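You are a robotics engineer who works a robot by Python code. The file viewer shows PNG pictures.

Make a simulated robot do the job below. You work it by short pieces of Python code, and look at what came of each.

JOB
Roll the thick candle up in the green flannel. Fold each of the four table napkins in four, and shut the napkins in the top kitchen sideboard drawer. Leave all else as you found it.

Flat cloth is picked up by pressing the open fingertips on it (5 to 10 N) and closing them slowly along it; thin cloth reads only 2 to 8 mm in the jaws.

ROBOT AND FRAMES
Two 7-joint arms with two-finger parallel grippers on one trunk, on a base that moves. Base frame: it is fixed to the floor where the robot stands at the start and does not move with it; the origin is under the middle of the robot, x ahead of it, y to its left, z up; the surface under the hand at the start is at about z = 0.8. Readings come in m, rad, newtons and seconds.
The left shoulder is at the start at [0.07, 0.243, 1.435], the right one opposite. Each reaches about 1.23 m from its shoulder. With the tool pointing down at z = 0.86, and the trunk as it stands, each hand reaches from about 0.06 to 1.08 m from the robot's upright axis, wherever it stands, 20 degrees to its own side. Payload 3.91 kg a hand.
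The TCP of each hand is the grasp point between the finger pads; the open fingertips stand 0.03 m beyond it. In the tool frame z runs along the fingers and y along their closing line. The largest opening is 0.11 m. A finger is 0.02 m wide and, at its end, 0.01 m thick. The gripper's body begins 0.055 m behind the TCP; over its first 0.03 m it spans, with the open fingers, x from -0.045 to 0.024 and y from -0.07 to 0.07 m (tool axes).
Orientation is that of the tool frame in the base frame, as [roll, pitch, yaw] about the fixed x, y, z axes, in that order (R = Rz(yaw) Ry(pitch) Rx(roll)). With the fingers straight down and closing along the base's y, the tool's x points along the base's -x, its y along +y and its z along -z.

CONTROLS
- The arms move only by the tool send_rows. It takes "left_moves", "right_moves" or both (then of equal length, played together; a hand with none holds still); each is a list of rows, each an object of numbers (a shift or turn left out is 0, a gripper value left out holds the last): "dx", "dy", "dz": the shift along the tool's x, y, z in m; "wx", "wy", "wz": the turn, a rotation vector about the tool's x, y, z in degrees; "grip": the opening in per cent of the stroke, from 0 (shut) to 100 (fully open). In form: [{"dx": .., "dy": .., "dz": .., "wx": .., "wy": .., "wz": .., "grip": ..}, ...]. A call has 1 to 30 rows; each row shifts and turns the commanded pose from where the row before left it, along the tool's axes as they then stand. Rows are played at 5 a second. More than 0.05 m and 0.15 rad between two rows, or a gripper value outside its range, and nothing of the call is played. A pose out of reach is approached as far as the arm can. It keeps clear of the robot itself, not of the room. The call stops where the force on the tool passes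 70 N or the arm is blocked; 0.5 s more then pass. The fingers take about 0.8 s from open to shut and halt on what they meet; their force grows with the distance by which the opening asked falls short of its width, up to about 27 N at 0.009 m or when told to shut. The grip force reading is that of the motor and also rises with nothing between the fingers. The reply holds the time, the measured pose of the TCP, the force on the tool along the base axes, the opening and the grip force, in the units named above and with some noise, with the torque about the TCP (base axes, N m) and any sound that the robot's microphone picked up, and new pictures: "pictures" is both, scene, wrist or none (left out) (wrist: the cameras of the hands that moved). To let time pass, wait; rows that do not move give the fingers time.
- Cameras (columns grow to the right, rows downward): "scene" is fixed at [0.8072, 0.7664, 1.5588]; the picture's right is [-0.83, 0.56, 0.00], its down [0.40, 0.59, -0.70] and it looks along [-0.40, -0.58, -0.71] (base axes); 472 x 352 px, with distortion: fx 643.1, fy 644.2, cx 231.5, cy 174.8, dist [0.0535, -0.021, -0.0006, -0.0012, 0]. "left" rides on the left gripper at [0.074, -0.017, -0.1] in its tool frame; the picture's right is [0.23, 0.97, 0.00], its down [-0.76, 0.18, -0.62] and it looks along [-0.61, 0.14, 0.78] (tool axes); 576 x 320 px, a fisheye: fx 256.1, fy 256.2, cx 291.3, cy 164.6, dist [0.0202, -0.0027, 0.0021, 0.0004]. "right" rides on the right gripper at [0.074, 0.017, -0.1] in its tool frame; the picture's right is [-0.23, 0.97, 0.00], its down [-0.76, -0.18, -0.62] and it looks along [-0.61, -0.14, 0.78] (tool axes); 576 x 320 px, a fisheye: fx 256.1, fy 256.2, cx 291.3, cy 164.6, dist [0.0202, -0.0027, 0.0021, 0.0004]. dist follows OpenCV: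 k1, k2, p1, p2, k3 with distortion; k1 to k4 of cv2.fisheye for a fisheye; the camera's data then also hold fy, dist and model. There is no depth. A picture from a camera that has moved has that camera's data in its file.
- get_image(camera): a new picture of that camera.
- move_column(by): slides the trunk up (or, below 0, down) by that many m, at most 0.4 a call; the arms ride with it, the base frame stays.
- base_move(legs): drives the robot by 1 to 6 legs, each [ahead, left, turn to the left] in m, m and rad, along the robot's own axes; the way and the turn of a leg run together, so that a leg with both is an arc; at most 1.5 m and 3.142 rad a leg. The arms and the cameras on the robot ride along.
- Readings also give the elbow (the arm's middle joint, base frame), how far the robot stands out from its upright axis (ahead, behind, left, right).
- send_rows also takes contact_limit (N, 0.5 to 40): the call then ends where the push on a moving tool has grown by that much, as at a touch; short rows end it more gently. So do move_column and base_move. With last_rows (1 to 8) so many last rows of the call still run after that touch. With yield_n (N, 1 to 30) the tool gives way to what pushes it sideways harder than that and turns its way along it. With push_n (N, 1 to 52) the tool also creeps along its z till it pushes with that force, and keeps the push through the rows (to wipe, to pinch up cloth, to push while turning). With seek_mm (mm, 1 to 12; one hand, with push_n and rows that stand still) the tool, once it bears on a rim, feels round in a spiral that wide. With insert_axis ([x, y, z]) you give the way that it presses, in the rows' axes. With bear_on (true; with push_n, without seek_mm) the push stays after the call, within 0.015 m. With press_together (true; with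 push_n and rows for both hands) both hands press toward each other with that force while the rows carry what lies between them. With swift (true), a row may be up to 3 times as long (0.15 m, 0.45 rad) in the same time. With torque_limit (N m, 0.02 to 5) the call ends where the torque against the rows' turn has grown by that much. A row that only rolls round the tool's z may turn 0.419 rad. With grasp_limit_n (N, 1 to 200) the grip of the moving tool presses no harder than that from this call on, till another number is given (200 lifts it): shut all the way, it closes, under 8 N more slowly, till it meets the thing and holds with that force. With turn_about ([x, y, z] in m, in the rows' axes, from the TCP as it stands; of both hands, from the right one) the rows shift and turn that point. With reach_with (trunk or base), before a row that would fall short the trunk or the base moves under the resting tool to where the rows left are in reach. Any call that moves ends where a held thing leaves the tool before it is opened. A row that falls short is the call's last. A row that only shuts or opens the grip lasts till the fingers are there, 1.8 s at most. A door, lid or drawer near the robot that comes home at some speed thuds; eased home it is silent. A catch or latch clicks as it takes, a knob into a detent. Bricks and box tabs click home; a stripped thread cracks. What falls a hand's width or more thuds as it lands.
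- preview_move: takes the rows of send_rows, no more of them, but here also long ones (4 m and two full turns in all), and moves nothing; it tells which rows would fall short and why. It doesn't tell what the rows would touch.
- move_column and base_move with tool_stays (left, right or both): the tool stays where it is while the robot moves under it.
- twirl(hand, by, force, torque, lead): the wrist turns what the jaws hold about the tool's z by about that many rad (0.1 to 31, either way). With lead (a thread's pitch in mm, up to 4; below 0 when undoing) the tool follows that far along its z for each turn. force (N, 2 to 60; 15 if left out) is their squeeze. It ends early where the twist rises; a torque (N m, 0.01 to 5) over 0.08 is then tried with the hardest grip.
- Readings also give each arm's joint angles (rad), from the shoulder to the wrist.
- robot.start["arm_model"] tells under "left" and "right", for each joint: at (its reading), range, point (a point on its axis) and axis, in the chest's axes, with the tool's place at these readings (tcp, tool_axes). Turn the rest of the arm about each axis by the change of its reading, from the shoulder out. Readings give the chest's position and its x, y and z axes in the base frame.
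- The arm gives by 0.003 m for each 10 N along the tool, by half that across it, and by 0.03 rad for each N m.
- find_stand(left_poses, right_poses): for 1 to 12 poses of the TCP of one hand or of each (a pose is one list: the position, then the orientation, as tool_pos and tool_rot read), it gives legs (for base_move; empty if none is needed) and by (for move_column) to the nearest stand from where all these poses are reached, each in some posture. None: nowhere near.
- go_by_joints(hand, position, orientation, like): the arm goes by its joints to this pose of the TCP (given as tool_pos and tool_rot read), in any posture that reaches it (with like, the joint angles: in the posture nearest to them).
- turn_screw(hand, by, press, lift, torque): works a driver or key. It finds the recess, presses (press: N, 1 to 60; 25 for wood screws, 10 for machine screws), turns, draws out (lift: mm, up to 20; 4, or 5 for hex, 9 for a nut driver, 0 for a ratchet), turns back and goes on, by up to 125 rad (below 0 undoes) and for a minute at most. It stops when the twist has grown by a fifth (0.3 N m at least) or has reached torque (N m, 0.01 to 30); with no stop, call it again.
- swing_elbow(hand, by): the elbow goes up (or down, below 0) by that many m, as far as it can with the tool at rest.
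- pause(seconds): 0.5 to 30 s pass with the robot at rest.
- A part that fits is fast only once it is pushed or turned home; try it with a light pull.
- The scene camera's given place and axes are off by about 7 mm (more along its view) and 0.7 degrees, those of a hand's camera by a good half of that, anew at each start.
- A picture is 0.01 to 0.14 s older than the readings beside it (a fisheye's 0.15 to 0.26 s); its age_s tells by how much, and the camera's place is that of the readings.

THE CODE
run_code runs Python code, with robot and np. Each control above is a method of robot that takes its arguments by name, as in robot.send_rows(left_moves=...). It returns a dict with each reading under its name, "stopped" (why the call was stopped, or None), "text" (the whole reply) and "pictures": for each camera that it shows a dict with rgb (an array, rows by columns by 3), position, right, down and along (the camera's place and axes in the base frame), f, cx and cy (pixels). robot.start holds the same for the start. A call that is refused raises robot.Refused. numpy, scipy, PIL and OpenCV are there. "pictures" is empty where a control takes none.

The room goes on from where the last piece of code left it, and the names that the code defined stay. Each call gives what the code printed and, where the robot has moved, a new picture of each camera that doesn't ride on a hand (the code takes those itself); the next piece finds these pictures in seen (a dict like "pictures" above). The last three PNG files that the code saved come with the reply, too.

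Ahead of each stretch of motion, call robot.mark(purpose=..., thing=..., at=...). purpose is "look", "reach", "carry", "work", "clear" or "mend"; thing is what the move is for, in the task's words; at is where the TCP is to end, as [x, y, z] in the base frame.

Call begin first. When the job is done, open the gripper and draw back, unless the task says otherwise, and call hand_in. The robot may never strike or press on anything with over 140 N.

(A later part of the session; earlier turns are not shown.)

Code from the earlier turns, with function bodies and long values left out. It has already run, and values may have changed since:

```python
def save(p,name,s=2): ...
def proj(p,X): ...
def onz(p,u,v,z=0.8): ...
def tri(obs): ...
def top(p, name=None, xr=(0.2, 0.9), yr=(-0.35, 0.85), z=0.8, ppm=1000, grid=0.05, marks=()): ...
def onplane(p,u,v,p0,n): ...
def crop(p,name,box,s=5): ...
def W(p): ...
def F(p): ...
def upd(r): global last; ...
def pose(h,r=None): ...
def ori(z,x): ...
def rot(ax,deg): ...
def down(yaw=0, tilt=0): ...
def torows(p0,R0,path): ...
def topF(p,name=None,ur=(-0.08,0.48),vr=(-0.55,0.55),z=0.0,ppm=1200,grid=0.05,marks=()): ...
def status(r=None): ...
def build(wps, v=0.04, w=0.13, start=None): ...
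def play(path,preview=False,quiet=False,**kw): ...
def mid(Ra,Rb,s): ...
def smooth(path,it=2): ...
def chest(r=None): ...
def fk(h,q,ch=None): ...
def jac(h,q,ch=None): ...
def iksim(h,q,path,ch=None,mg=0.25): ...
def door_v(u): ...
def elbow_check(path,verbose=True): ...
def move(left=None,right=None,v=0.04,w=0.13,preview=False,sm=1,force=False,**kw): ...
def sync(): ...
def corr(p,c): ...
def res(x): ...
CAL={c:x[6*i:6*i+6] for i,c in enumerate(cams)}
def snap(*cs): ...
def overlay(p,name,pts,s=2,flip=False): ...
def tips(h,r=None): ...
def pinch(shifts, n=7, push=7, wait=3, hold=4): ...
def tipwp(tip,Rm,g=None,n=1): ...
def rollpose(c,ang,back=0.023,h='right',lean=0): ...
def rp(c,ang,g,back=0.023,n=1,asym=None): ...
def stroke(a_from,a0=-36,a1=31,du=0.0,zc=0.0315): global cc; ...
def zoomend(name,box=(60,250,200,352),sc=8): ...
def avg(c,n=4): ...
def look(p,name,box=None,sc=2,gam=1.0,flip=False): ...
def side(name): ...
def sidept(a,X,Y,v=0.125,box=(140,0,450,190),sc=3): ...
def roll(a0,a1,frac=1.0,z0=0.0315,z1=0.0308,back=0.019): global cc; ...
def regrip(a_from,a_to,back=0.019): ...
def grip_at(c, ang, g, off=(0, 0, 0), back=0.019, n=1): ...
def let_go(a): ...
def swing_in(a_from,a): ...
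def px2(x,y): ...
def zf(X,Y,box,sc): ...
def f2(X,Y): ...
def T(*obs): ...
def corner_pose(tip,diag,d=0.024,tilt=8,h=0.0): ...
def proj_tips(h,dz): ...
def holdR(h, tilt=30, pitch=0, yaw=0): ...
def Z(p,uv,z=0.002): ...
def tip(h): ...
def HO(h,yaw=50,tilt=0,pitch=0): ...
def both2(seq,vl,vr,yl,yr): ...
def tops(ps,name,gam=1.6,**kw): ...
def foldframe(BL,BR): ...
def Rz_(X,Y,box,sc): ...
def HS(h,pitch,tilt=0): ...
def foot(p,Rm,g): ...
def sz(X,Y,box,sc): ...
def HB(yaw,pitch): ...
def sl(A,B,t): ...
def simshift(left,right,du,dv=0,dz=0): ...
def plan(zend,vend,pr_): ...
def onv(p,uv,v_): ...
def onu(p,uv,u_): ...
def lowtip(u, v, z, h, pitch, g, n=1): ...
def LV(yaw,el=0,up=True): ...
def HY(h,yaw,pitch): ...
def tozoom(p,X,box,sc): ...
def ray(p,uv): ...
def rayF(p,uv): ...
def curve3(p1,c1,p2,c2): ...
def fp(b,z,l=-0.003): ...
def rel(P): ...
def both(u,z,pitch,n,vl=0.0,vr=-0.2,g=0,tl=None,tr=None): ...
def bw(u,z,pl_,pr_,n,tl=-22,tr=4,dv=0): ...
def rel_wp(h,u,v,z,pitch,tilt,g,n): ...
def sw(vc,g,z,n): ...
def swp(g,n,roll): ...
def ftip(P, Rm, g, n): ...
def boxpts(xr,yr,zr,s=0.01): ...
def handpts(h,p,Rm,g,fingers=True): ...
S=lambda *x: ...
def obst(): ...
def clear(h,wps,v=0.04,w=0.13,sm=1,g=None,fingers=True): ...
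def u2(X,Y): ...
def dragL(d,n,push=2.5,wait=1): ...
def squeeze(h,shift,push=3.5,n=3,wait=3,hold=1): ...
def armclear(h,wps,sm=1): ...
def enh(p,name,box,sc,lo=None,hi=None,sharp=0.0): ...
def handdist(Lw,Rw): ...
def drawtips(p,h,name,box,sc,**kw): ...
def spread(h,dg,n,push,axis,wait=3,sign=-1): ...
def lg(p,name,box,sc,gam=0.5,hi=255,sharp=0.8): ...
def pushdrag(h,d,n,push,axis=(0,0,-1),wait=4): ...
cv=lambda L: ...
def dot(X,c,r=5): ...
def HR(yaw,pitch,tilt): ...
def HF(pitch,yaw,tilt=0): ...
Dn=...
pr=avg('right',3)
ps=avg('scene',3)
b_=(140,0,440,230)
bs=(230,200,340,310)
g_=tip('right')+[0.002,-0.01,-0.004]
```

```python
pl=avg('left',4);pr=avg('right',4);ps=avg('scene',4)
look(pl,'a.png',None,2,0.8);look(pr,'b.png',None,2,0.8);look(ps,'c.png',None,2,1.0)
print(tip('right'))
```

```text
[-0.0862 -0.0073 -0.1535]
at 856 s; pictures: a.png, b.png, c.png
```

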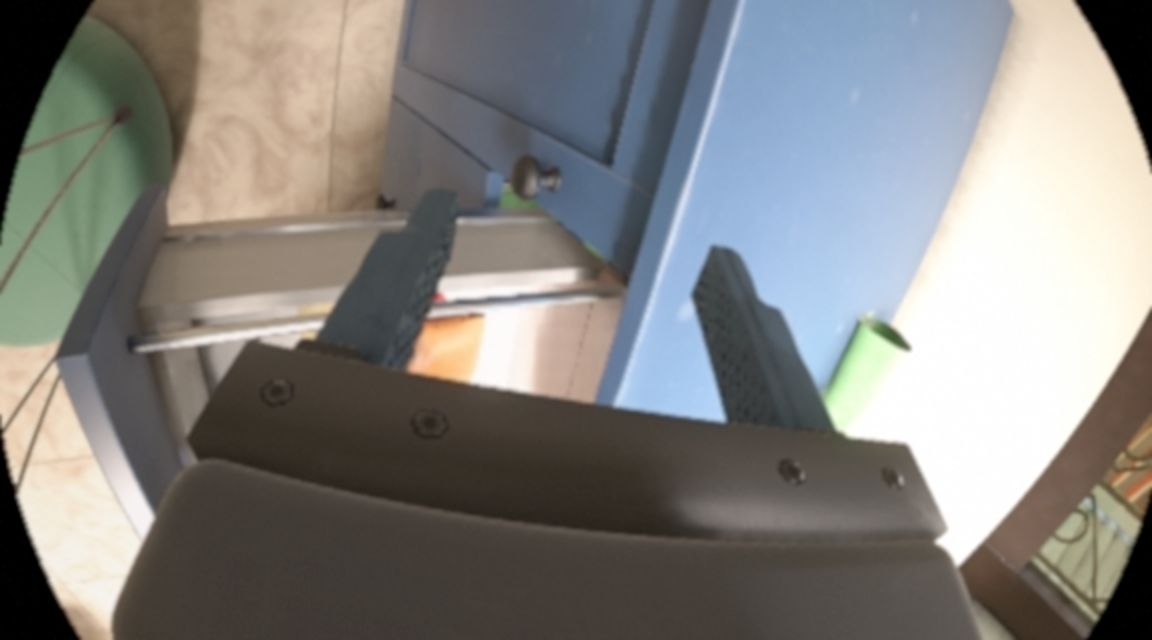

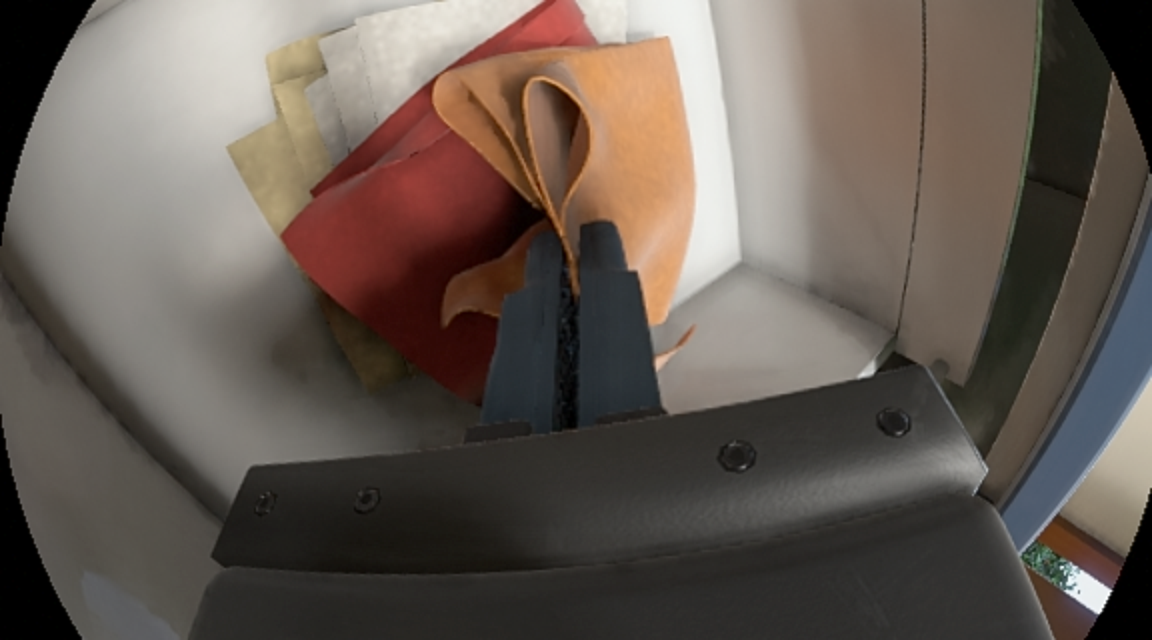

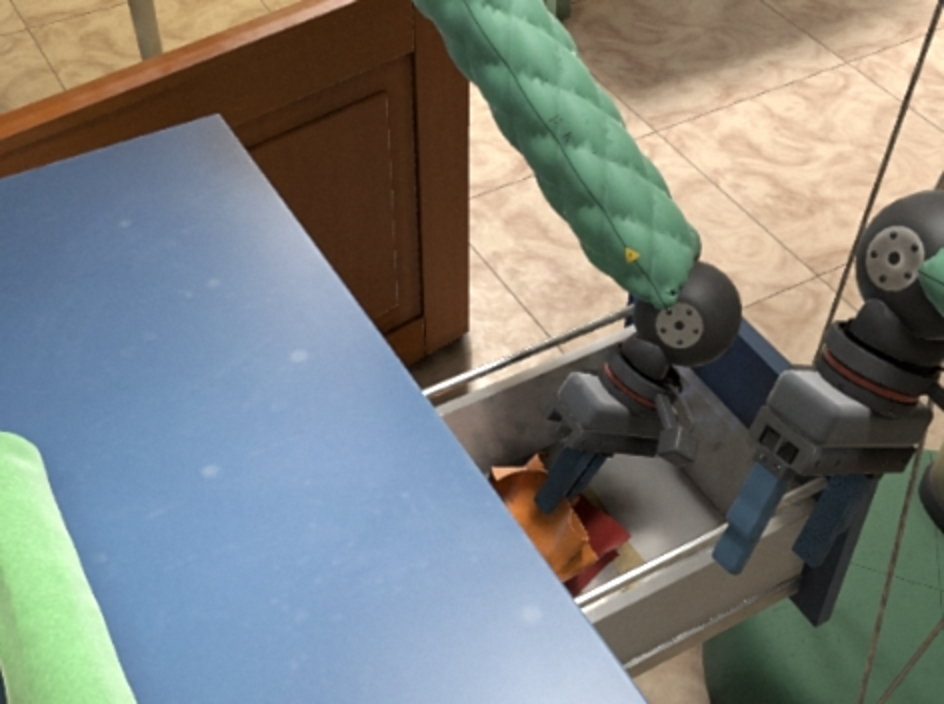

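```python
wp=[tipwp((-0.095,0.001,-0.168),HF(31,-90),None,3),tipwp((-0.101,0.006,-0.180),HF(28,-90),None,3)]
print(clear('right',wp)); print(armclear('right',wp))
robot.mark(purpose='carry',thing='orange napkin',at=list(W(wp[-1][0])))
move(right=wp)
pr=avg('right',4);ps=avg('scene',4)
look(pr,'b.png',(100,0,400,230),4,0.8);look(ps,'c.png',(220,200,340,310),6,0.8)
print(tip('right'))
```

```text
right clear [0.019, 0.019, 0.019, 0.018, 0.018, 0.018] worst at [-0.159  0.118 -0.078]
None
right forearm [0.059, 0.058, 0.057, 0.057, 0.056, 0.055] worst [-0.268 -0.041 -0.022]
None
   ["right joints allow a turn about the tool's z of: [5.585, -0.698]", 'stops so far: 1']
t 857.2 stopped None
left p [-0.1099  0.232   0.0861] z [ 0.49  0.14 -0.86] x [-0.07  0.99  0.12] gap 0.0748 gf 0.0 F [-0.   0.2  0.7] elb [-0.28  0.69  0.37] q [ 0.82  0.85 -1.66  2.22  0.23 -1.5   0.01]
right p [-0.1149  0.0064 -0.1534] z [ 0.47  0.   -0.88] x [-0.  1.  0.] gap 0.0031 gf 27.2 F [ 0.3  1.1 -0.1] elb [-0.14 -0.36  0.35] q [ 1.03  0.39 -2.28  1.72  0.19 -1.1  -2.57]
[-0.1008  0.0065 -0.1799]
at 857 s; pictures: scene, b.png, c.png
```

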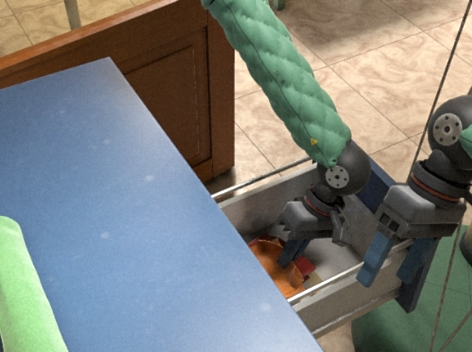

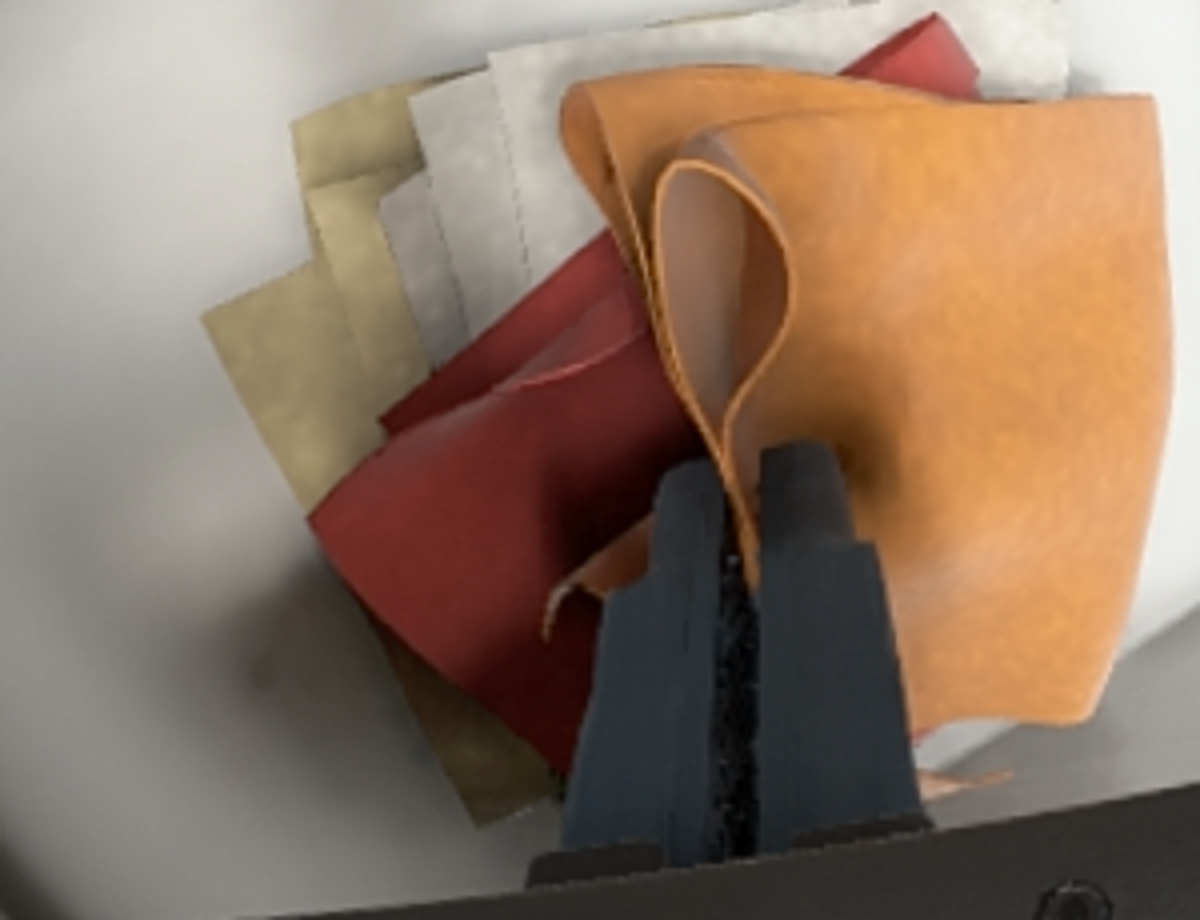

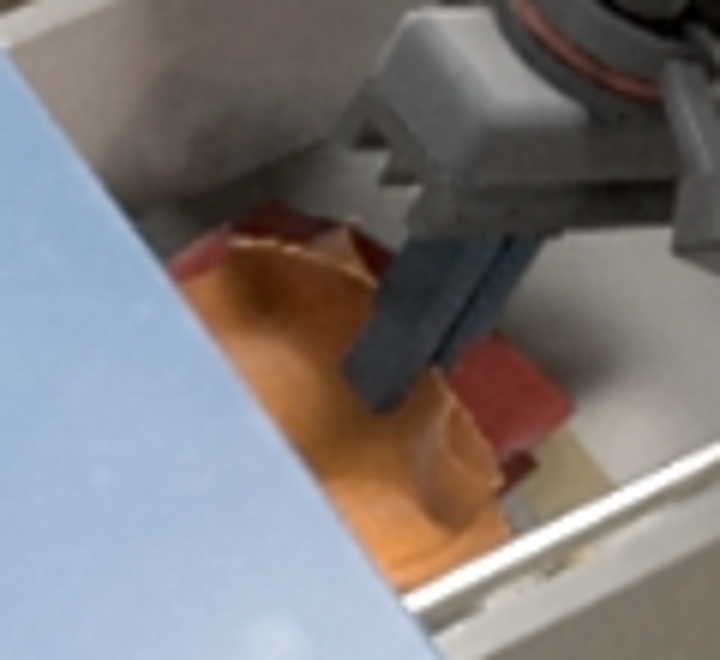

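```python
wp=[tipwp((-0.104,0.006,-0.184),HF(27,-90),0.020,3),tipwp((-0.122,0.003,-0.183),HF(20,-90),0.022,3),tipwp((-0.142,0.000,-0.172),HF(14,-90),0.022,3)]
print(clear('right',wp)); print(armclear('right',wp))
wp2=wp+[tipwp((-0.135,-0.005,-0.13),HF(16,-90),0.022,2)]
print(clear('right',wp2)); print(armclear('right',wp2))
robot.mark(purpose='clear',thing='orange napkin',at=list(W(wp[-1][0])))
move(right=wp)
pr=avg('right',4);ps=avg('scene',4)
look(pr,'b.png',(130,0,430,230),4,0.8);look(ps,'c.png',(220,200,340,310),6,0.8)
print(tip('right'))
```

```text
right clear [0.018, 0.018, 0.018, 0.019, 0.02, 0.022, 0.025, 0.024, 0.022] worst at [-0.159  0.118 -0.078]
None
right forearm [0.055, 0.054, 0.055, 0.058, 0.063, 0.067, 0.072, 0.077, 0.082] worst [-0.268 -0.041 -0.022]
None
right clear [0.018, 0.018, 0.018, 0.019, 0.02, 0.022, 0.025, 0.024, 0.023, 0.023, 0.028] worst at [-0.159  0.118 -0.078]
None
right forearm [0.055, 0.054, 0.055, 0.058, 0.063, 0.067, 0.072, 0.077, 0.084, 0.097, 0.114] worst [-0.268 -0.041 -0.022]
None
   ["right joints allow a turn about the tool's z of: [6.109, -0.524]", 'stops so far: 1']
t 859.5 stopped None
left p [-0.1099  0.232   0.086 ] z [ 0.49  0.14 -0.86] x [-0.07  0.99  0.12] gap 0.0748 gf 0.1 F [-0.   0.2  0.7] elb [-0.28  0.69  0.37] q [ 0.82  0.85 -1.66  2.22  0.23 -1.5   0.01]
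right p [-0.1494 -0.0001 -0.1428] z [ 0.24  0.   -0.97] x [-0.  1.  0.] gap 0.0231 gf 0.1 F [0.3 1.1 0.1] elb [-0.13 -0.37  0.38] q [ 1.08  0.4  -2.29  1.78  0.47 -0.99 -2.7 ]
[-0.1422 -0.0001 -0.1719]
at 860 s; pictures: scene, b.png, c.png
```

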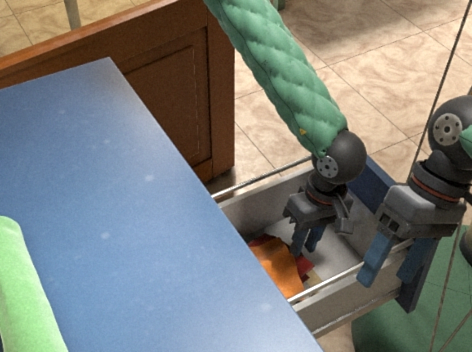

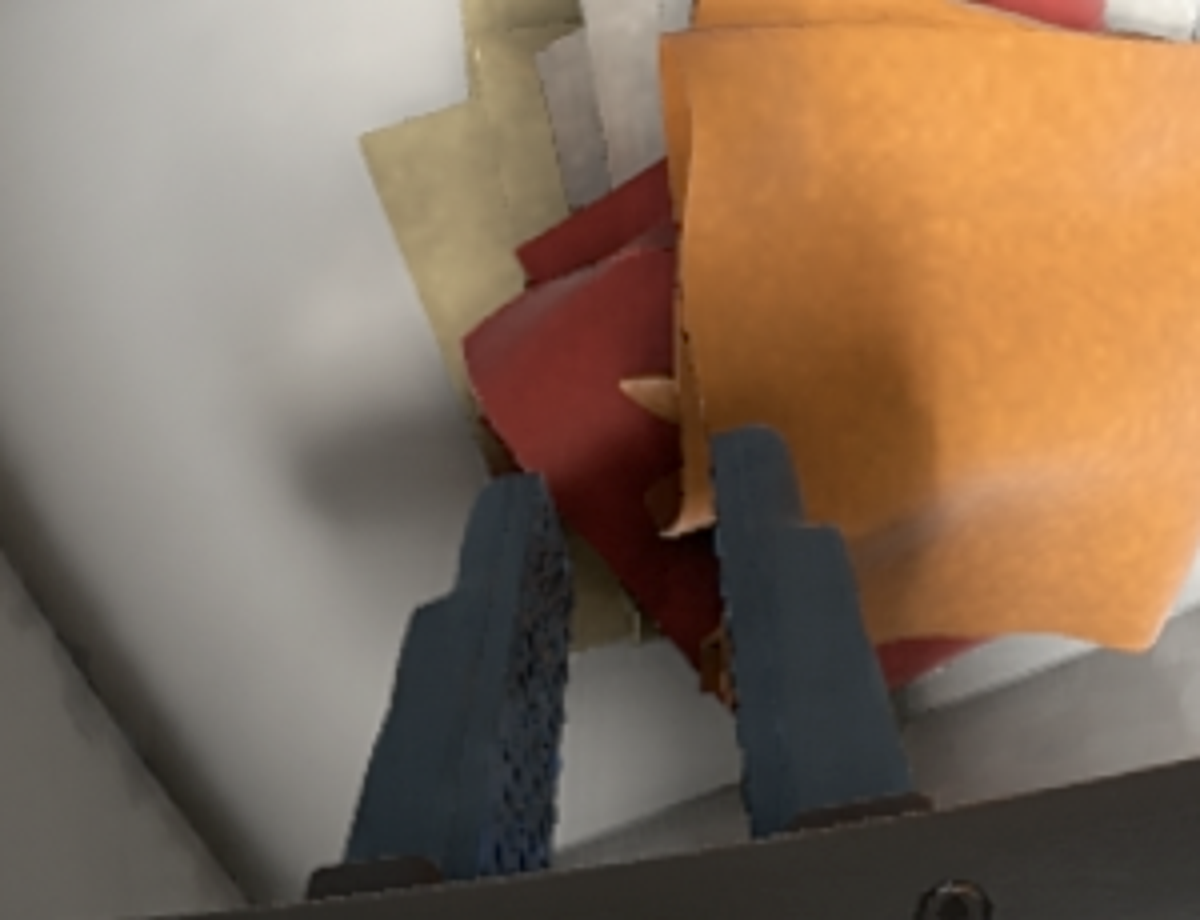

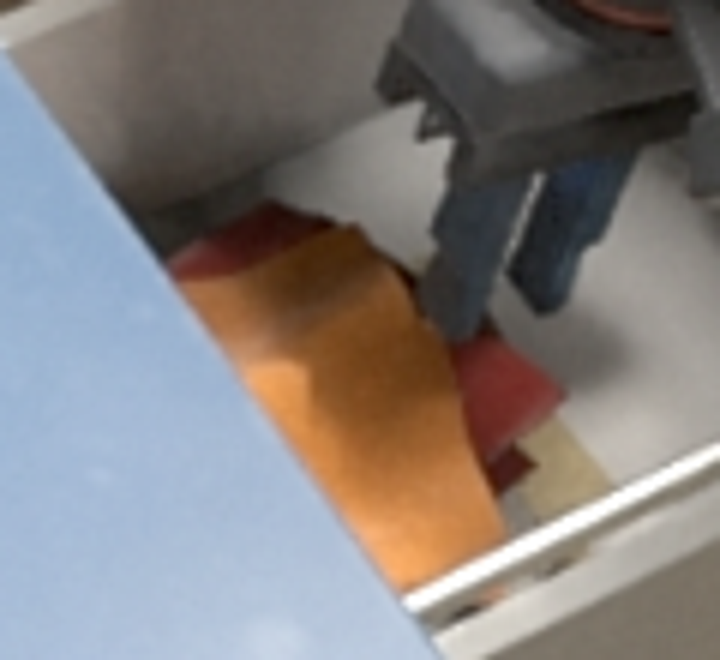

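```python
pr=avg('right',8);ps=avg('scene',8)
lg(pr,'a.png',(270,70,370,190),9,0.6,230);lg(ps,'b.png',(240,225,320,305),11,0.6,200)
look(pr,'c.png',None,2,0.8)
PO1=pr
```

```text
at 860 s; pictures: a.png, b.png, c.png
```

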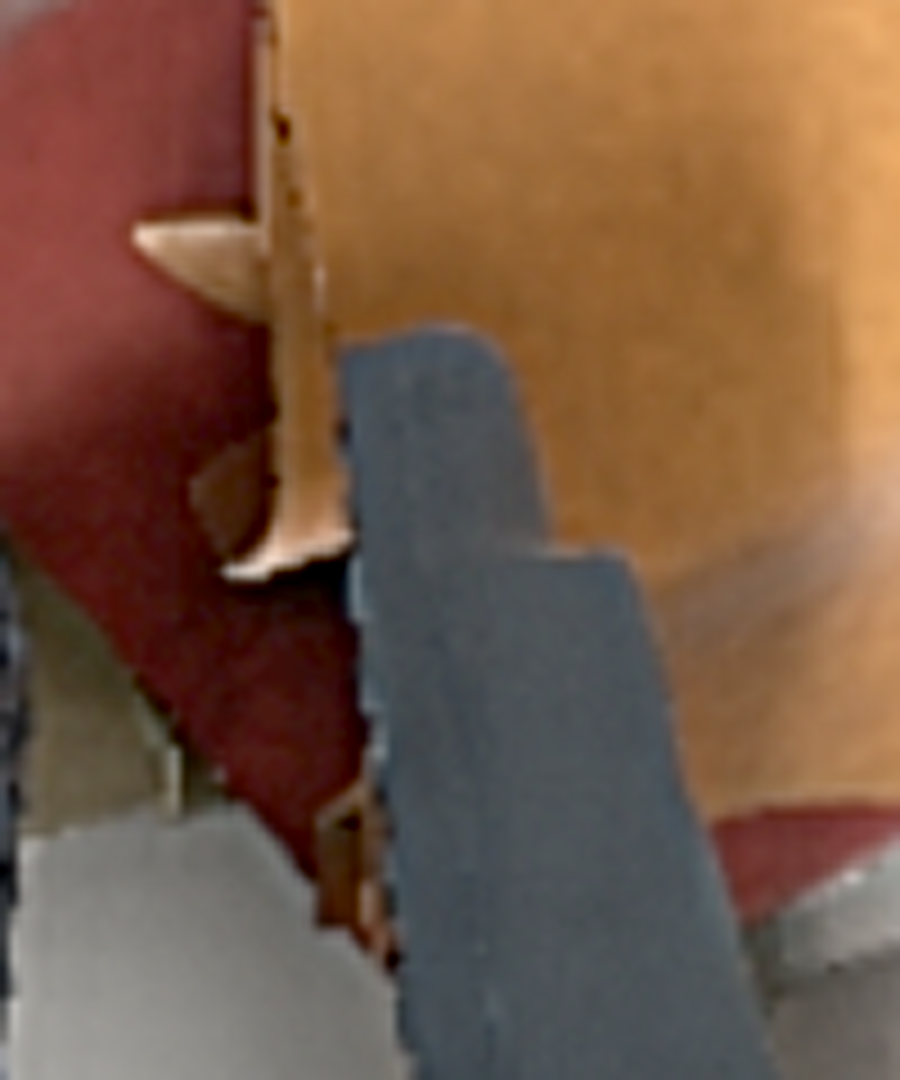

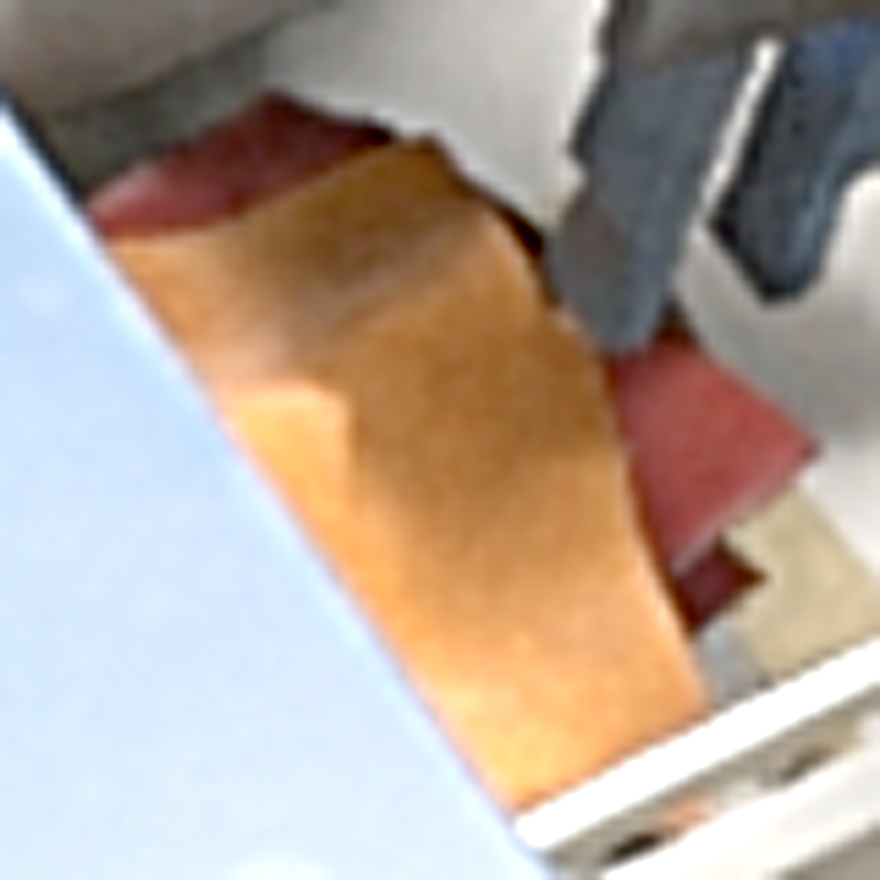

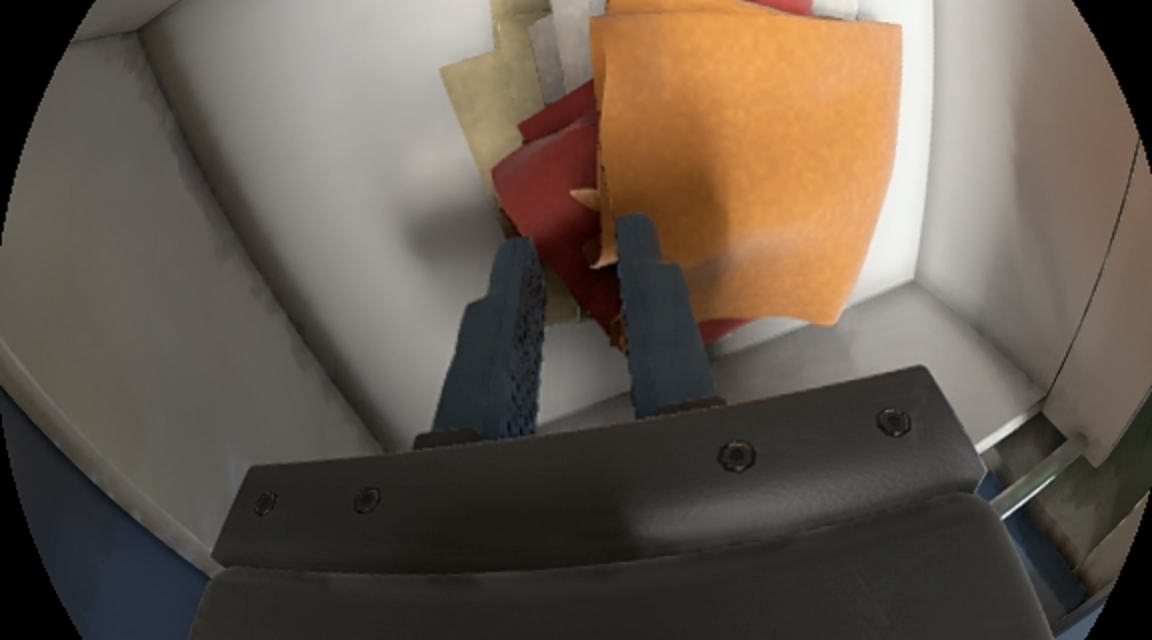

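```python
def cp(X,Y,box,sc): return (box[0]+X/sc,box[1]+Y/sc)
b=(270,70,370,190)
for nm,XY in dict(t1=(135,235),t1b=(265,220),t1c=(265,320),t2=(225,575),t3=(190,485),t4=(320,925),t5=(390,955)).items():
    print(nm,[np.round(Z(pr,cp(*XY,b,9),z),3) for z in (-0.2,-0.19)])
for nm,XY in dict(a=(592,18),b=(901,25),c=(835,323),d=(700,318),e=(680,262),f=(800,238),r1=(492,168),r2=(520,123),bg=(441,68)).items():
    print(nm,[np.round(Z(pr,(XY[0]/2,XY[1]/2),z),3) for z in (-0.22,-0.2,-0.19)])
tops([pr,ps],'a.png',0.8,ur=(-0.2,0.06),vr=(-0.13,0.13),z=-0.195,ppm=2500,grid=0.05)
```

```text
t1 [array([-0.137,  0.008, -0.2  ]), array([-0.139,  0.012, -0.19 ])]
t1b [array([-0.128,  0.006, -0.2  ]), array([-0.129,  0.01 , -0.19 ])]
t1c [array([-0.13 , -0.002, -0.2  ]), array([-0.131,  0.003, -0.19 ])]
t2 [array([-0.138, -0.023, -0.2  ]), array([-0.139, -0.017, -0.19 ])]
t3 [array([-0.138, -0.014, -0.2  ]), array([-0.14 , -0.008, -0.19 ])]
t4 [array([-0.137, -0.061, -0.2  ]), array([-0.139, -0.053, -0.19 ])]
t5 [array([-0.132, -0.068, -0.2  ]), array([-0.133, -0.059, -0.19 ])]
a [array([-0.112,  0.06 , -0.22 ]), array([-0.117,  0.061, -0.2  ]), array([-0.12 ,  0.062, -0.19 ])]
b [array([ 0.027,  0.039, -0.22 ]), array([ 0.007,  0.043, -0.2  ]), array([-0.003,  0.045, -0.19 ])]
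c [array([-0.009, -0.117, -0.22 ]), array([-0.025, -0.096, -0.2  ]), array([-0.034, -0.085, -0.19 ])]
d [array([-0.091, -0.08 , -0.22 ]), array([-0.098, -0.063, -0.2  ]), array([-0.102, -0.054, -0.19 ])]
e [array([-0.097, -0.046, -0.22 ]), array([-0.103, -0.033, -0.2  ]), array([-0.107, -0.026, -0.19 ])]
f [array([-0.035, -0.054, -0.22 ]), array([-0.048, -0.04 , -0.2  ]), array([-0.055, -0.033, -0.19 ])]
r1 [array([-0.16 ,  0.018, -0.22 ]), array([-0.159,  0.024, -0.2  ]), array([-0.159,  0.027, -0.19 ])]
r2 [array([-0.146,  0.031, -0.22 ]), array([-0.147,  0.036, -0.2  ]), array([-0.147,  0.038, -0.19 ])]
bg [array([-0.165,  0.058, -0.22 ]), array([-0.164,  0.06 , -0.2  ]), array([-0.164,  0.061, -0.19 ])]
at 860 s; pictures: a.png
```

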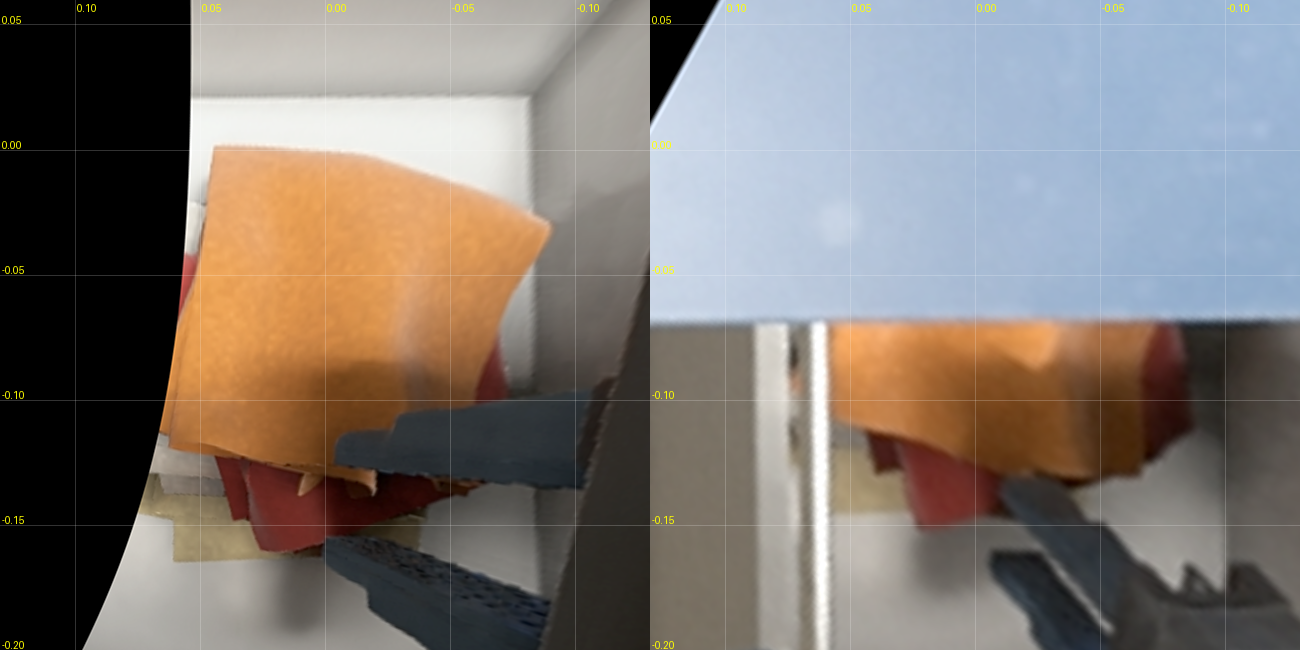

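```python
wp=[tipwp((-0.143,-0.035,-0.162),HF(15,-84),0.075,3)]
clear('right',wp); armclear('right',wp)
robot.mark(purpose='look',thing='orange napkin',at=list(W(wp[-1][0])))
move(right=wp)
pr=avg('right',8);ps=avg('scene',4)
lg(pr,'a.png',(230,10,380,160),7,0.6,230);look(pr,'b.png',None,2,0.8)
PO2=pr
```

```text
right clear [0.02, 0.019, 0.017] worst at [-0.268 -0.02  -0.032]
right forearm [0.084, 0.086, 0.088] worst [-0.268 -0.051 -0.022]
   ["right joints allow a turn about the tool's z of: [6.283, -0.349]", 'stops so far: 1']
t 860.6 stopped None
left p [-0.1101  0.2319  0.0862] z [ 0.49  0.14 -0.86] x [-0.07  0.99  0.12] gap 0.0748 gf 0.1 F [ 0.2 -0.1  0.6] elb [-0.28  0.69  0.37] q [ 0.82  0.85 -1.66  2.22  0.23 -1.5   0.01]
right p [-0.15   -0.0354 -0.1325] z [ 0.26  0.   -0.97] x [-0.11  0.99 -0.03] gap 0.075 gf 0.0 F [0.1 0.7 0.6] elb [-0.12 -0.39  0.4 ] q [ 1.13  0.44 -2.35  1.82  0.42 -0.97 -2.76]
at 861 s; pictures: scene, a.png, b.png
```

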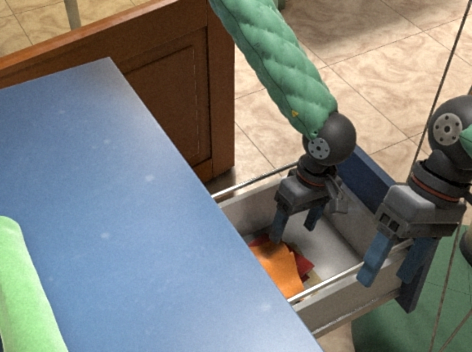

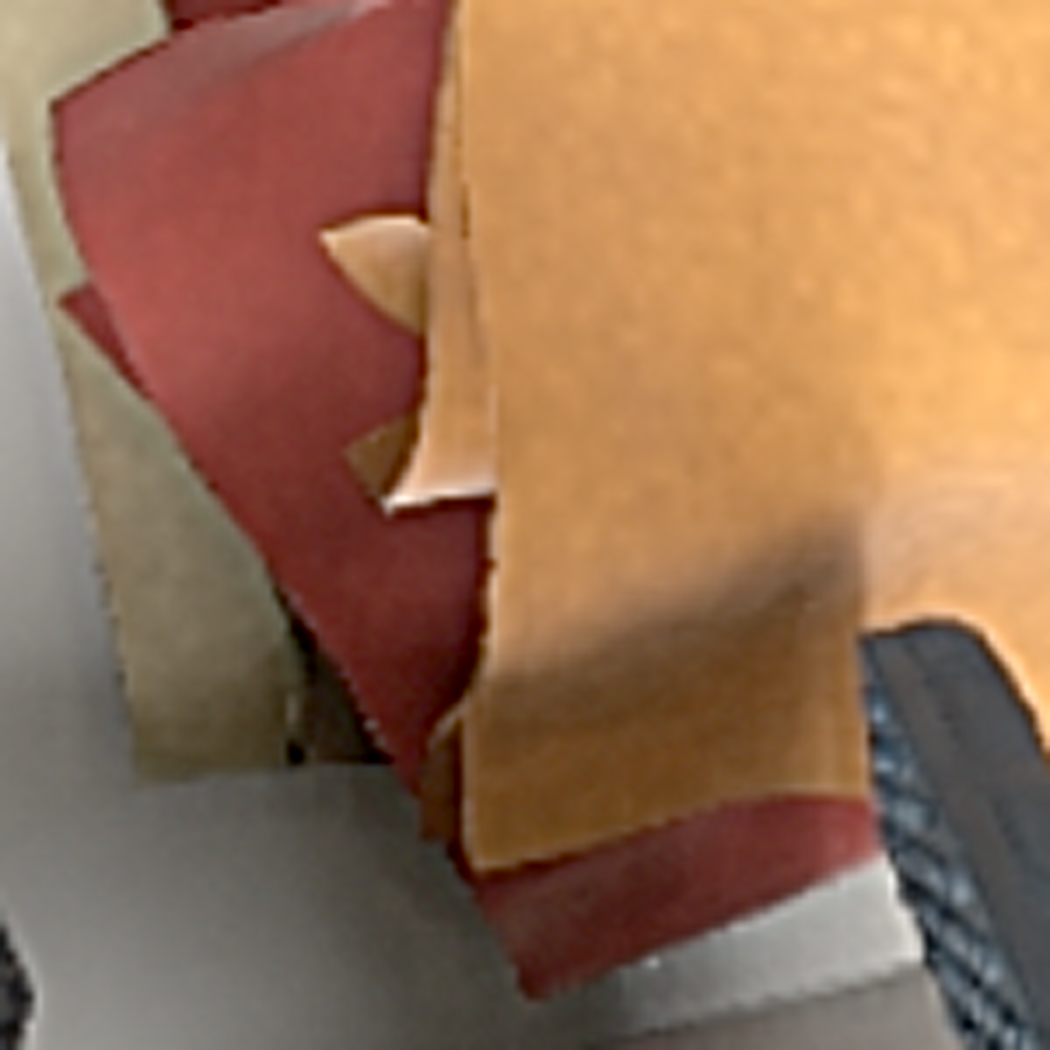

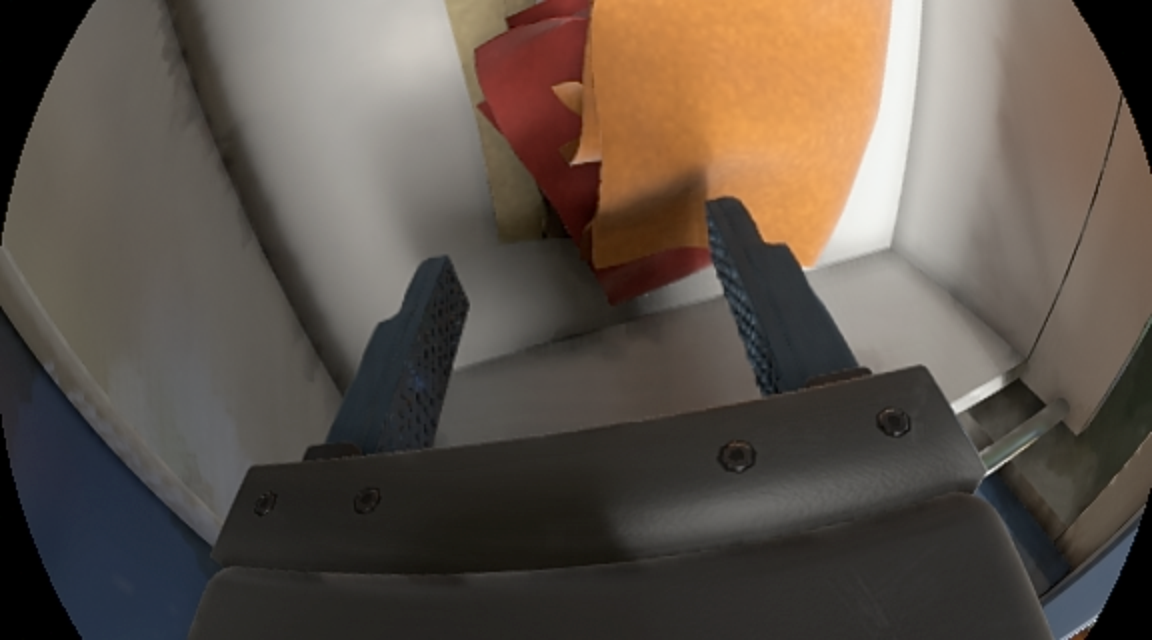

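```python
b1=(270,70,370,190);b2=(230,10,380,160)
pairs=dict(t1=((135,235),(320,236)),t2=((225,575),(385,508)),t3=((190,485),(345,456)),t4=((320,925),(420,838)),t5=((390,958),(472,872)))
for k,(a,b_) in pairs.items():
    print(k,T((PO1,cp(*a,b1,9)),(PO2,cp(*b_,b2,7))))
print('red c',T((PO1,(492/2,168/2)),(PO2,(476/2,50/2))))
print('orange spine c',T((PO1,(837/2,323/2)),(PO2,(815/2,266/2))))
for k,XY in dict(t1a=(415,215),t1c=(420,335),t3a=(415,410),L3e=(495,495),L1a=(490,640),L2a=(430,745),side=(780,795),ridge=(800,560)).items():
    print(k,[np.round(Z(PO2,cp(*XY,b2,7),z),3) for z in (-0.203,-0.19)])
lg(PO2,'a.png',(265,25,315,95),15,0.6,230,0.5)
```

```text
[-0.1361  0.0049 -0.2063] [[np.float64(1.0), np.float64(0.0)], [np.float64(-1.0), np.float64(-0.1)]]
t1 [-0.1361  0.0049 -0.2063]
[-0.1371 -0.019  -0.1924] [[np.float64(2.1), np.float64(0.2)], [np.float64(-2.2), np.float64(-0.4)]]
t2 [-0.1371 -0.019  -0.1924]
[-0.1369 -0.0184 -0.2073] [[np.float64(1.1), np.float64(0.1)], [np.float64(-1.1), np.float64(-0.1)]]
t3 [-0.1369 -0.0184 -0.2073]
[-0.1372 -0.0576 -0.1953] [[np.float64(1.0), np.float64(0.1)], [np.float64(-1.0), np.float64(-0.2)]]
t4 [-0.1372 -0.0576 -0.1953]
[-0.1323 -0.0623 -0.1935] [[np.float64(0.7), np.float64(0.1)], [np.float64(-0.8), np.float64(-0.1)]]
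t5 [-0.1323 -0.0623 -0.1935]
[-0.1587  0.0229 -0.2035] [[np.float64(1.3), np.float64(0.0)], [np.float64(-1.4), np.float64(-0.1)]]
red c [-0.1587  0.0229 -0.2035]
[-0.0357 -0.0808 -0.1849] [[np.float64(0.7), np.float64(0.2)], [np.float64(-0.7), np.float64(-0.2)]]
orange spine c [-0.0357 -0.0808 -0.1849]
t1a [array([-0.127,  0.006, -0.203]), array([-0.13 ,  0.008, -0.19 ])]
t1c [array([-0.128, -0.006, -0.203]), array([-0.131, -0.003, -0.19 ])]
t3a [array([-0.129, -0.014, -0.203]), array([-0.132, -0.01 , -0.19 ])]
L3e [array([-0.122, -0.025, -0.203]), array([-0.125, -0.02 , -0.19 ])]
L1a [array([-0.124, -0.041, -0.203]), array([-0.128, -0.035, -0.19 ])]
L2a [array([-0.132, -0.051, -0.203]), array([-0.135, -0.044, -0.19 ])]
side [array([-0.091, -0.068, -0.203]), array([-0.097, -0.06 , -0.19 ])]
ridge [array([-0.088, -0.039, -0.203]), array([-0.094, -0.033, -0.19 ])]
at 861 s; pictures: a.png
```

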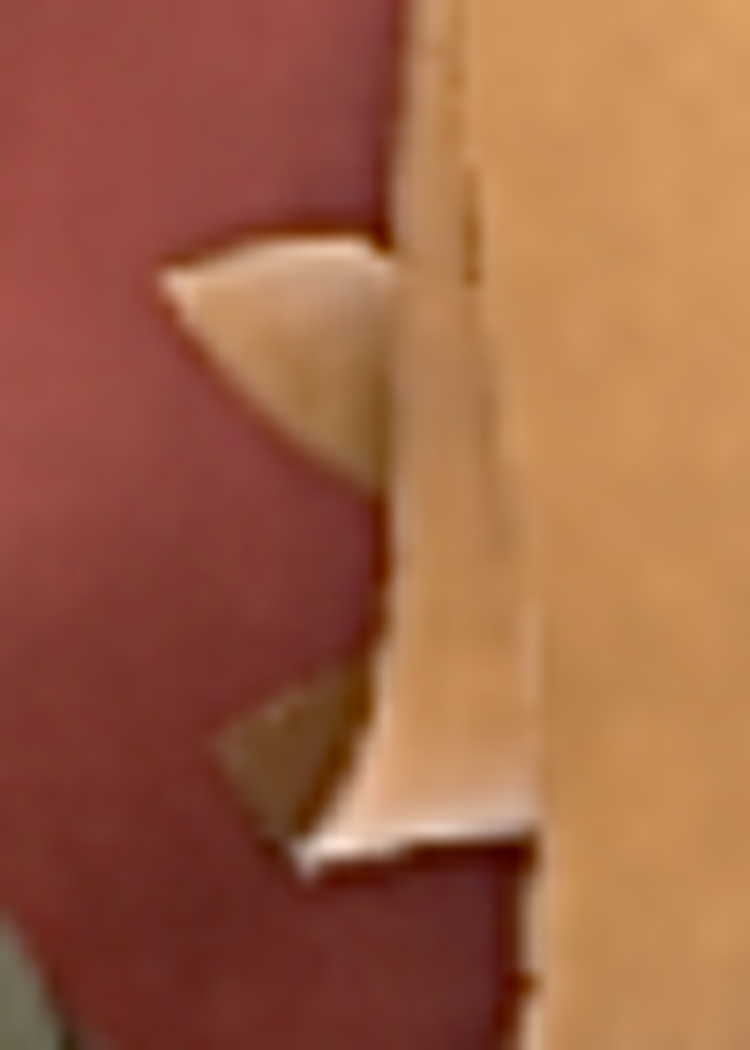

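```python
print(CAL)
Rw=[tipwp((-0.14,-0.04,-0.07),HF(17,-95),0.06,3),tipwp((-0.145,-0.09,0.015),HF(22,-140),0.045,5),tipwp((-0.16,-0.19,0.055),HF(28,-205),0.03,7),tipwp((-0.17,-0.22,0.06),HF(32,-255),0.03,7),tipwp((-0.17,-0.22,0.06),HF(32,-270),0.03,4)]
Lw=[tipwp((-0.095,0.235,0.06),HS('left',30,-8),0.075,3),tipwp((-0.10,0.225,0.06),HF(27,-80,-5),0.065,5),tipwp((-0.125,0.11,0.03),HF(14,-35),0.035,7),tipwp((-0.137,0.025,-0.075),HF(2,-5),0.015,7),tipwp((-0.14,0.014,-0.165),HF(-5,0),0.012,4)]
for h,w in (('right',Rw),('left',Lw)): clear(h,w);armclear(h,w)
handdist(Lw,Rw)
move(left=Lw,right=Rw,preview=True)
```

```text
{'left': array([-0.0007,  0.0061, -0.0036, -0.0019, -0.0007,  0.0021]), 'right': array([-0.0005, -0.0001,  0.0002, -0.009 , -0.0048, -0.0016]), 'scene': array([-0.0023,  0.0027, -0.0028, -0.0018, -0.0101,  0.0057])}
right clear [0.022, 0.029, 0.033, 0.035, 0.039, 0.046, 0.055, 0.065, 0.076, 0.086, 0.093, 0.097, 0.101, 0.105, 0.11, 0.116, 0.119, 0.12, 0.121, 0.12, 0.119, 0.117, 0.116, 0.115, 0.115, 0.115, 0.115, 0.114, 0.114, 0.114] worst at [-0.268 -0.02  -0.022]
right forearm [0.111, 0.136, 0.156, 0.169, 0.177, 0.185, 0.193, 0.202, 0.211, 0.218, 0.222, 0.224, 0.227, 0.23, 0.234, 0.239, 0.244, 0.249, 0.254, 0.256, 0.257, 0.258, 0.259, 0.26, 0.261, 0.262, 0.262, 0.262, 0.262, 0.262] worst [-0.268 -0.081 -0.022]
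left clear [0.1, 0.1, 0.1, 0.101, 0.101, 0.101, 0.102, 0.102, 0.101, 0.1, 0.101, 0.102, 0.105, 0.105, 0.102, 0.093, 0.079, 0.066, 0.058, 0.057, 0.063, 0.068, 0.055, 0.045, 0.037, 0.034] worst at [-0.147  0.118 -0.078]
left forearm [0.258, 0.258, 0.258, 0.259, 0.261, 0.262, 0.264, 0.263, 0.258, 0.252, 0.247, 0.242, 0.237, 0.233, 0.225, 0.214, 0.2, 0.186, 0.172, 0.158, 0.144, 0.131, 0.116, 0.101, 0.087, 0.073] worst [-0.268  0.162 -0.022]
hands [0.14 0.13 0.13 0.13 0.14 0.15 0.16 0.17 0.18 0.18 0.17 0.16 0.16 0.15 0.15 0.15 0.15 0.15 0.14 0.14 0.13 0.12 0.12 0.11 0.1  0.1  0.1  0.1  0.09
 0.09]
   left elbow clearance 0.17 at [-0.29  0.68  0.37] end [-0.35  0.45  0.16] minz 0.16 q_end [ 0.4   0.34 -1.23  1.58  0.58 -1.46  1.12] least margin j4 0.30
   right elbow clearance 0.12 at [-0.42 -0.67  0.43] end [-0.43 -0.67  0.43] minz 0.41 q_end [ 0.57  1.16 -1.52  2.34  0.06 -1.18 -0.05] least margin j4 0.18
30 rows: every row is in reach
at 861 s; pictures: scene
```

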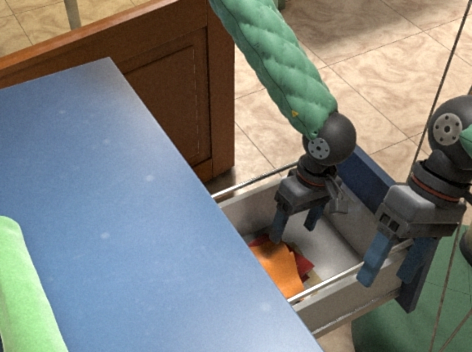

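```python
for end,yaw,pit,tl in (((-0.04,-0.20,0.07),-270,32,0),((-0.04,-0.21,0.07),-270,40,-12),((0.0,-0.2,0.07),-250,40,0),((-0.06,-0.22,0.06),-230,35,0)):
    e=np.array(end)
    Rw=[tipwp((-0.14,-0.04,-0.07),HF(17,-95),0.06,3),tipwp((-0.13,-0.08,0.02),HF(22,-135),0.045,5),tipwp((e+np.array((-0.13,-0.08,0.05)))/2+[0,-0.02,0],HF(28,-195,tl/2),0.03,8),tipwp(e,HF(pit,yaw,tl),0.03,10)]
    print(end,yaw);handdist(Lw,Rw)
    elbow_check(smooth(build({'right':Rw},0.04,0.13),1))
```

```text
(-0.04, -0.2, 0.07) -270
hands [0.14 0.13 0.13 0.13 0.14 0.15 0.16 0.17 0.17 0.16 0.15 0.14 0.14 0.13 0.13 0.12 0.11 0.11 0.1  0.1  0.1  0.1  0.1  0.1  0.09 0.09 0.09 0.09 0.08
 0.08 0.08 0.08 0.07]
   right elbow clearance 0.15 at [-0.34 -0.63  0.41] end [-0.36 -0.63  0.4 ] minz 0.40 q_end [ 0.68  1.04 -1.4   2.17  0.29 -1.16 -0.21] least margin j3 0.25
(-0.04, -0.21, 0.07) -270
hands [0.14 0.13 0.13 0.13 0.14 0.15 0.16 0.17 0.17 0.16 0.15 0.14 0.14 0.13 0.13 0.12 0.12 0.11 0.1  0.09 0.09 0.09 0.09 0.1  0.1  0.1  0.1  0.1  0.09
 0.09 0.09 0.09 0.08]
   right elbow clearance 0.15 at [-0.32 -0.62  0.42] end [-0.36 -0.61  0.37] minz 0.37 q_end [ 0.62  0.97 -1.4   2.17  0.04 -1.4  -0.11] least margin j3 0.25
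(0.0, -0.2, 0.07) -250
hands [0.14 0.13 0.13 0.13 0.14 0.15 0.16 0.17 0.17 0.16 0.15 0.14 0.14 0.13 0.13 0.12 0.11 0.11 0.1  0.1  0.1  0.1  0.11 0.11 0.11 0.11 0.11 0.11 0.1
 0.1  0.09 0.09]
   right elbow clearance 0.15 at [-0.33 -0.62  0.42] end [-0.35 -0.63  0.4 ] minz 0.40 q_end [ 0.72  1.02 -1.46  2.11  0.13 -1.1  -0.47] least margin j3 0.25
(-0.06, -0.22, 0.06) -230
hands [0.14 0.13 0.13 0.13 0.14 0.15 0.16 0.17 0.17 0.16 0.15 0.14 0.14 0.14 0.13 0.13 0.12 0.12 0.11 0.11 0.1  0.1  0.1  0.1  0.1  0.1  0.1  0.1  0.1
 0.1  0.09 0.09]
   right elbow clearance 0.13 at [-0.36 -0.65  0.43] end [-0.36 -0.65  0.43] minz 0.41 q_end [ 0.78  1.09 -1.6   2.19  0.17 -1.1  -0.76] least margin j3 0.25
at 861 s; pictures: none, as the robot has not moved
```

```python
e=np.array((-0.01,-0.2,0.07))
Rw=[tipwp((-0.14,-0.04,-0.07),HF(17,-95),0.06,3),tipwp((-0.13,-0.08,0.02),HF(22,-135),0.045,5),tipwp((e+np.array((-0.13,-0.08,0.05)))/2+[0,-0.02,0],HF(28,-195),0.03,8),tipwp(e,HF(40,-250),0.03,10)]
Lw=[tipwp((-0.095,0.235,0.06),HS('left',30,-8),0.075,3),tipwp((-0.10,0.225,0.06),HF(27,-80,-5),0.065,5),tipwp((-0.125,0.11,0.03),HF(14,-35),0.04,8),tipwp((-0.137,0.025,-0.075),HF(2,-5),0.024,8),tipwp((-0.142,0.016,-0.178),HF(-5,0),0.018,6)]
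clear('right',Rw);clear('left',Lw);handdist(Lw,Rw)
robot.mark(purpose='mend',thing='tucked corner of the orange napkin',at=list(W(Lw[-1][0])))
move(left=Lw,right=Rw)
pl=avg('left',8);PO3=pl
look(pl,'a.png',None,2,0.8);lg(pl,'b.png',(220,50,370,180),7,0.6,230)
print(tip('left'))
```

```text
right clear [0.022, 0.029, 0.033, 0.038, 0.046, 0.056, 0.068, 0.082, 0.094, 0.102, 0.105, 0.103, 0.101, 0.099, 0.098, 0.096, 0.092, 0.09, 0.087, 0.085, 0.083, 0.081, 0.078, 0.075, 0.072, 0.069, 0.066, 0.063] worst at [-0.268 -0.02  -0.022]
left clear [0.1, 0.1, 0.1, 0.101, 0.101, 0.101, 0.102, 0.102, 0.101, 0.1, 0.1, 0.101, 0.102, 0.105, 0.105, 0.102, 0.095, 0.082, 0.07, 0.06, 0.054, 0.054, 0.06, 0.067, 0.058, 0.047, 0.04, 0.035, 0.03, 0.03] worst at [-0.092  0.112 -0.112]
hands [0.14 0.13 0.13 0.13 0.14 0.15 0.16 0.17 0.17 0.16 0.15 0.14 0.14 0.13 0.13 0.12 0.11 0.11 0.1  0.1  0.1  0.1  0.1  0.11 0.1  0.1  0.1  0.1  0.1
 0.1  0.09 0.09 0.09 0.09]
   ["left joints allow a turn about the tool's z of: [4.712, -2.443]", "right joints allow a turn about the tool's z of: [5.061, -3.142]", 'stops so far: 1']
t 869.9 stopped None
left p [-0.1389  0.0169 -0.1482] z [-0.09  0.01 -1.  ] x [-1.   -0.    0.09] gap 0.0178 gf 0.0 F [-0.2  0.4  0.4] elb [-0.36  0.45  0.16] q [ 0.38  0.34 -1.22  1.58  0.55 -1.45  1.11]
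right p [-0.03   -0.2009  0.0929] z [ 0.64 -0.   -0.77] x [ 0.26 -0.94  0.22] gap 0.029 gf 0.0 F [-0.4  0.9 -0.3] elb [-0.36 -0.63  0.4 ] q [ 0.71  1.03 -1.47  2.14  0.1  -1.12 -0.45]
[-0.1415  0.017  -0.1781]
at 870 s; pictures: scene, a.png, b.png
```

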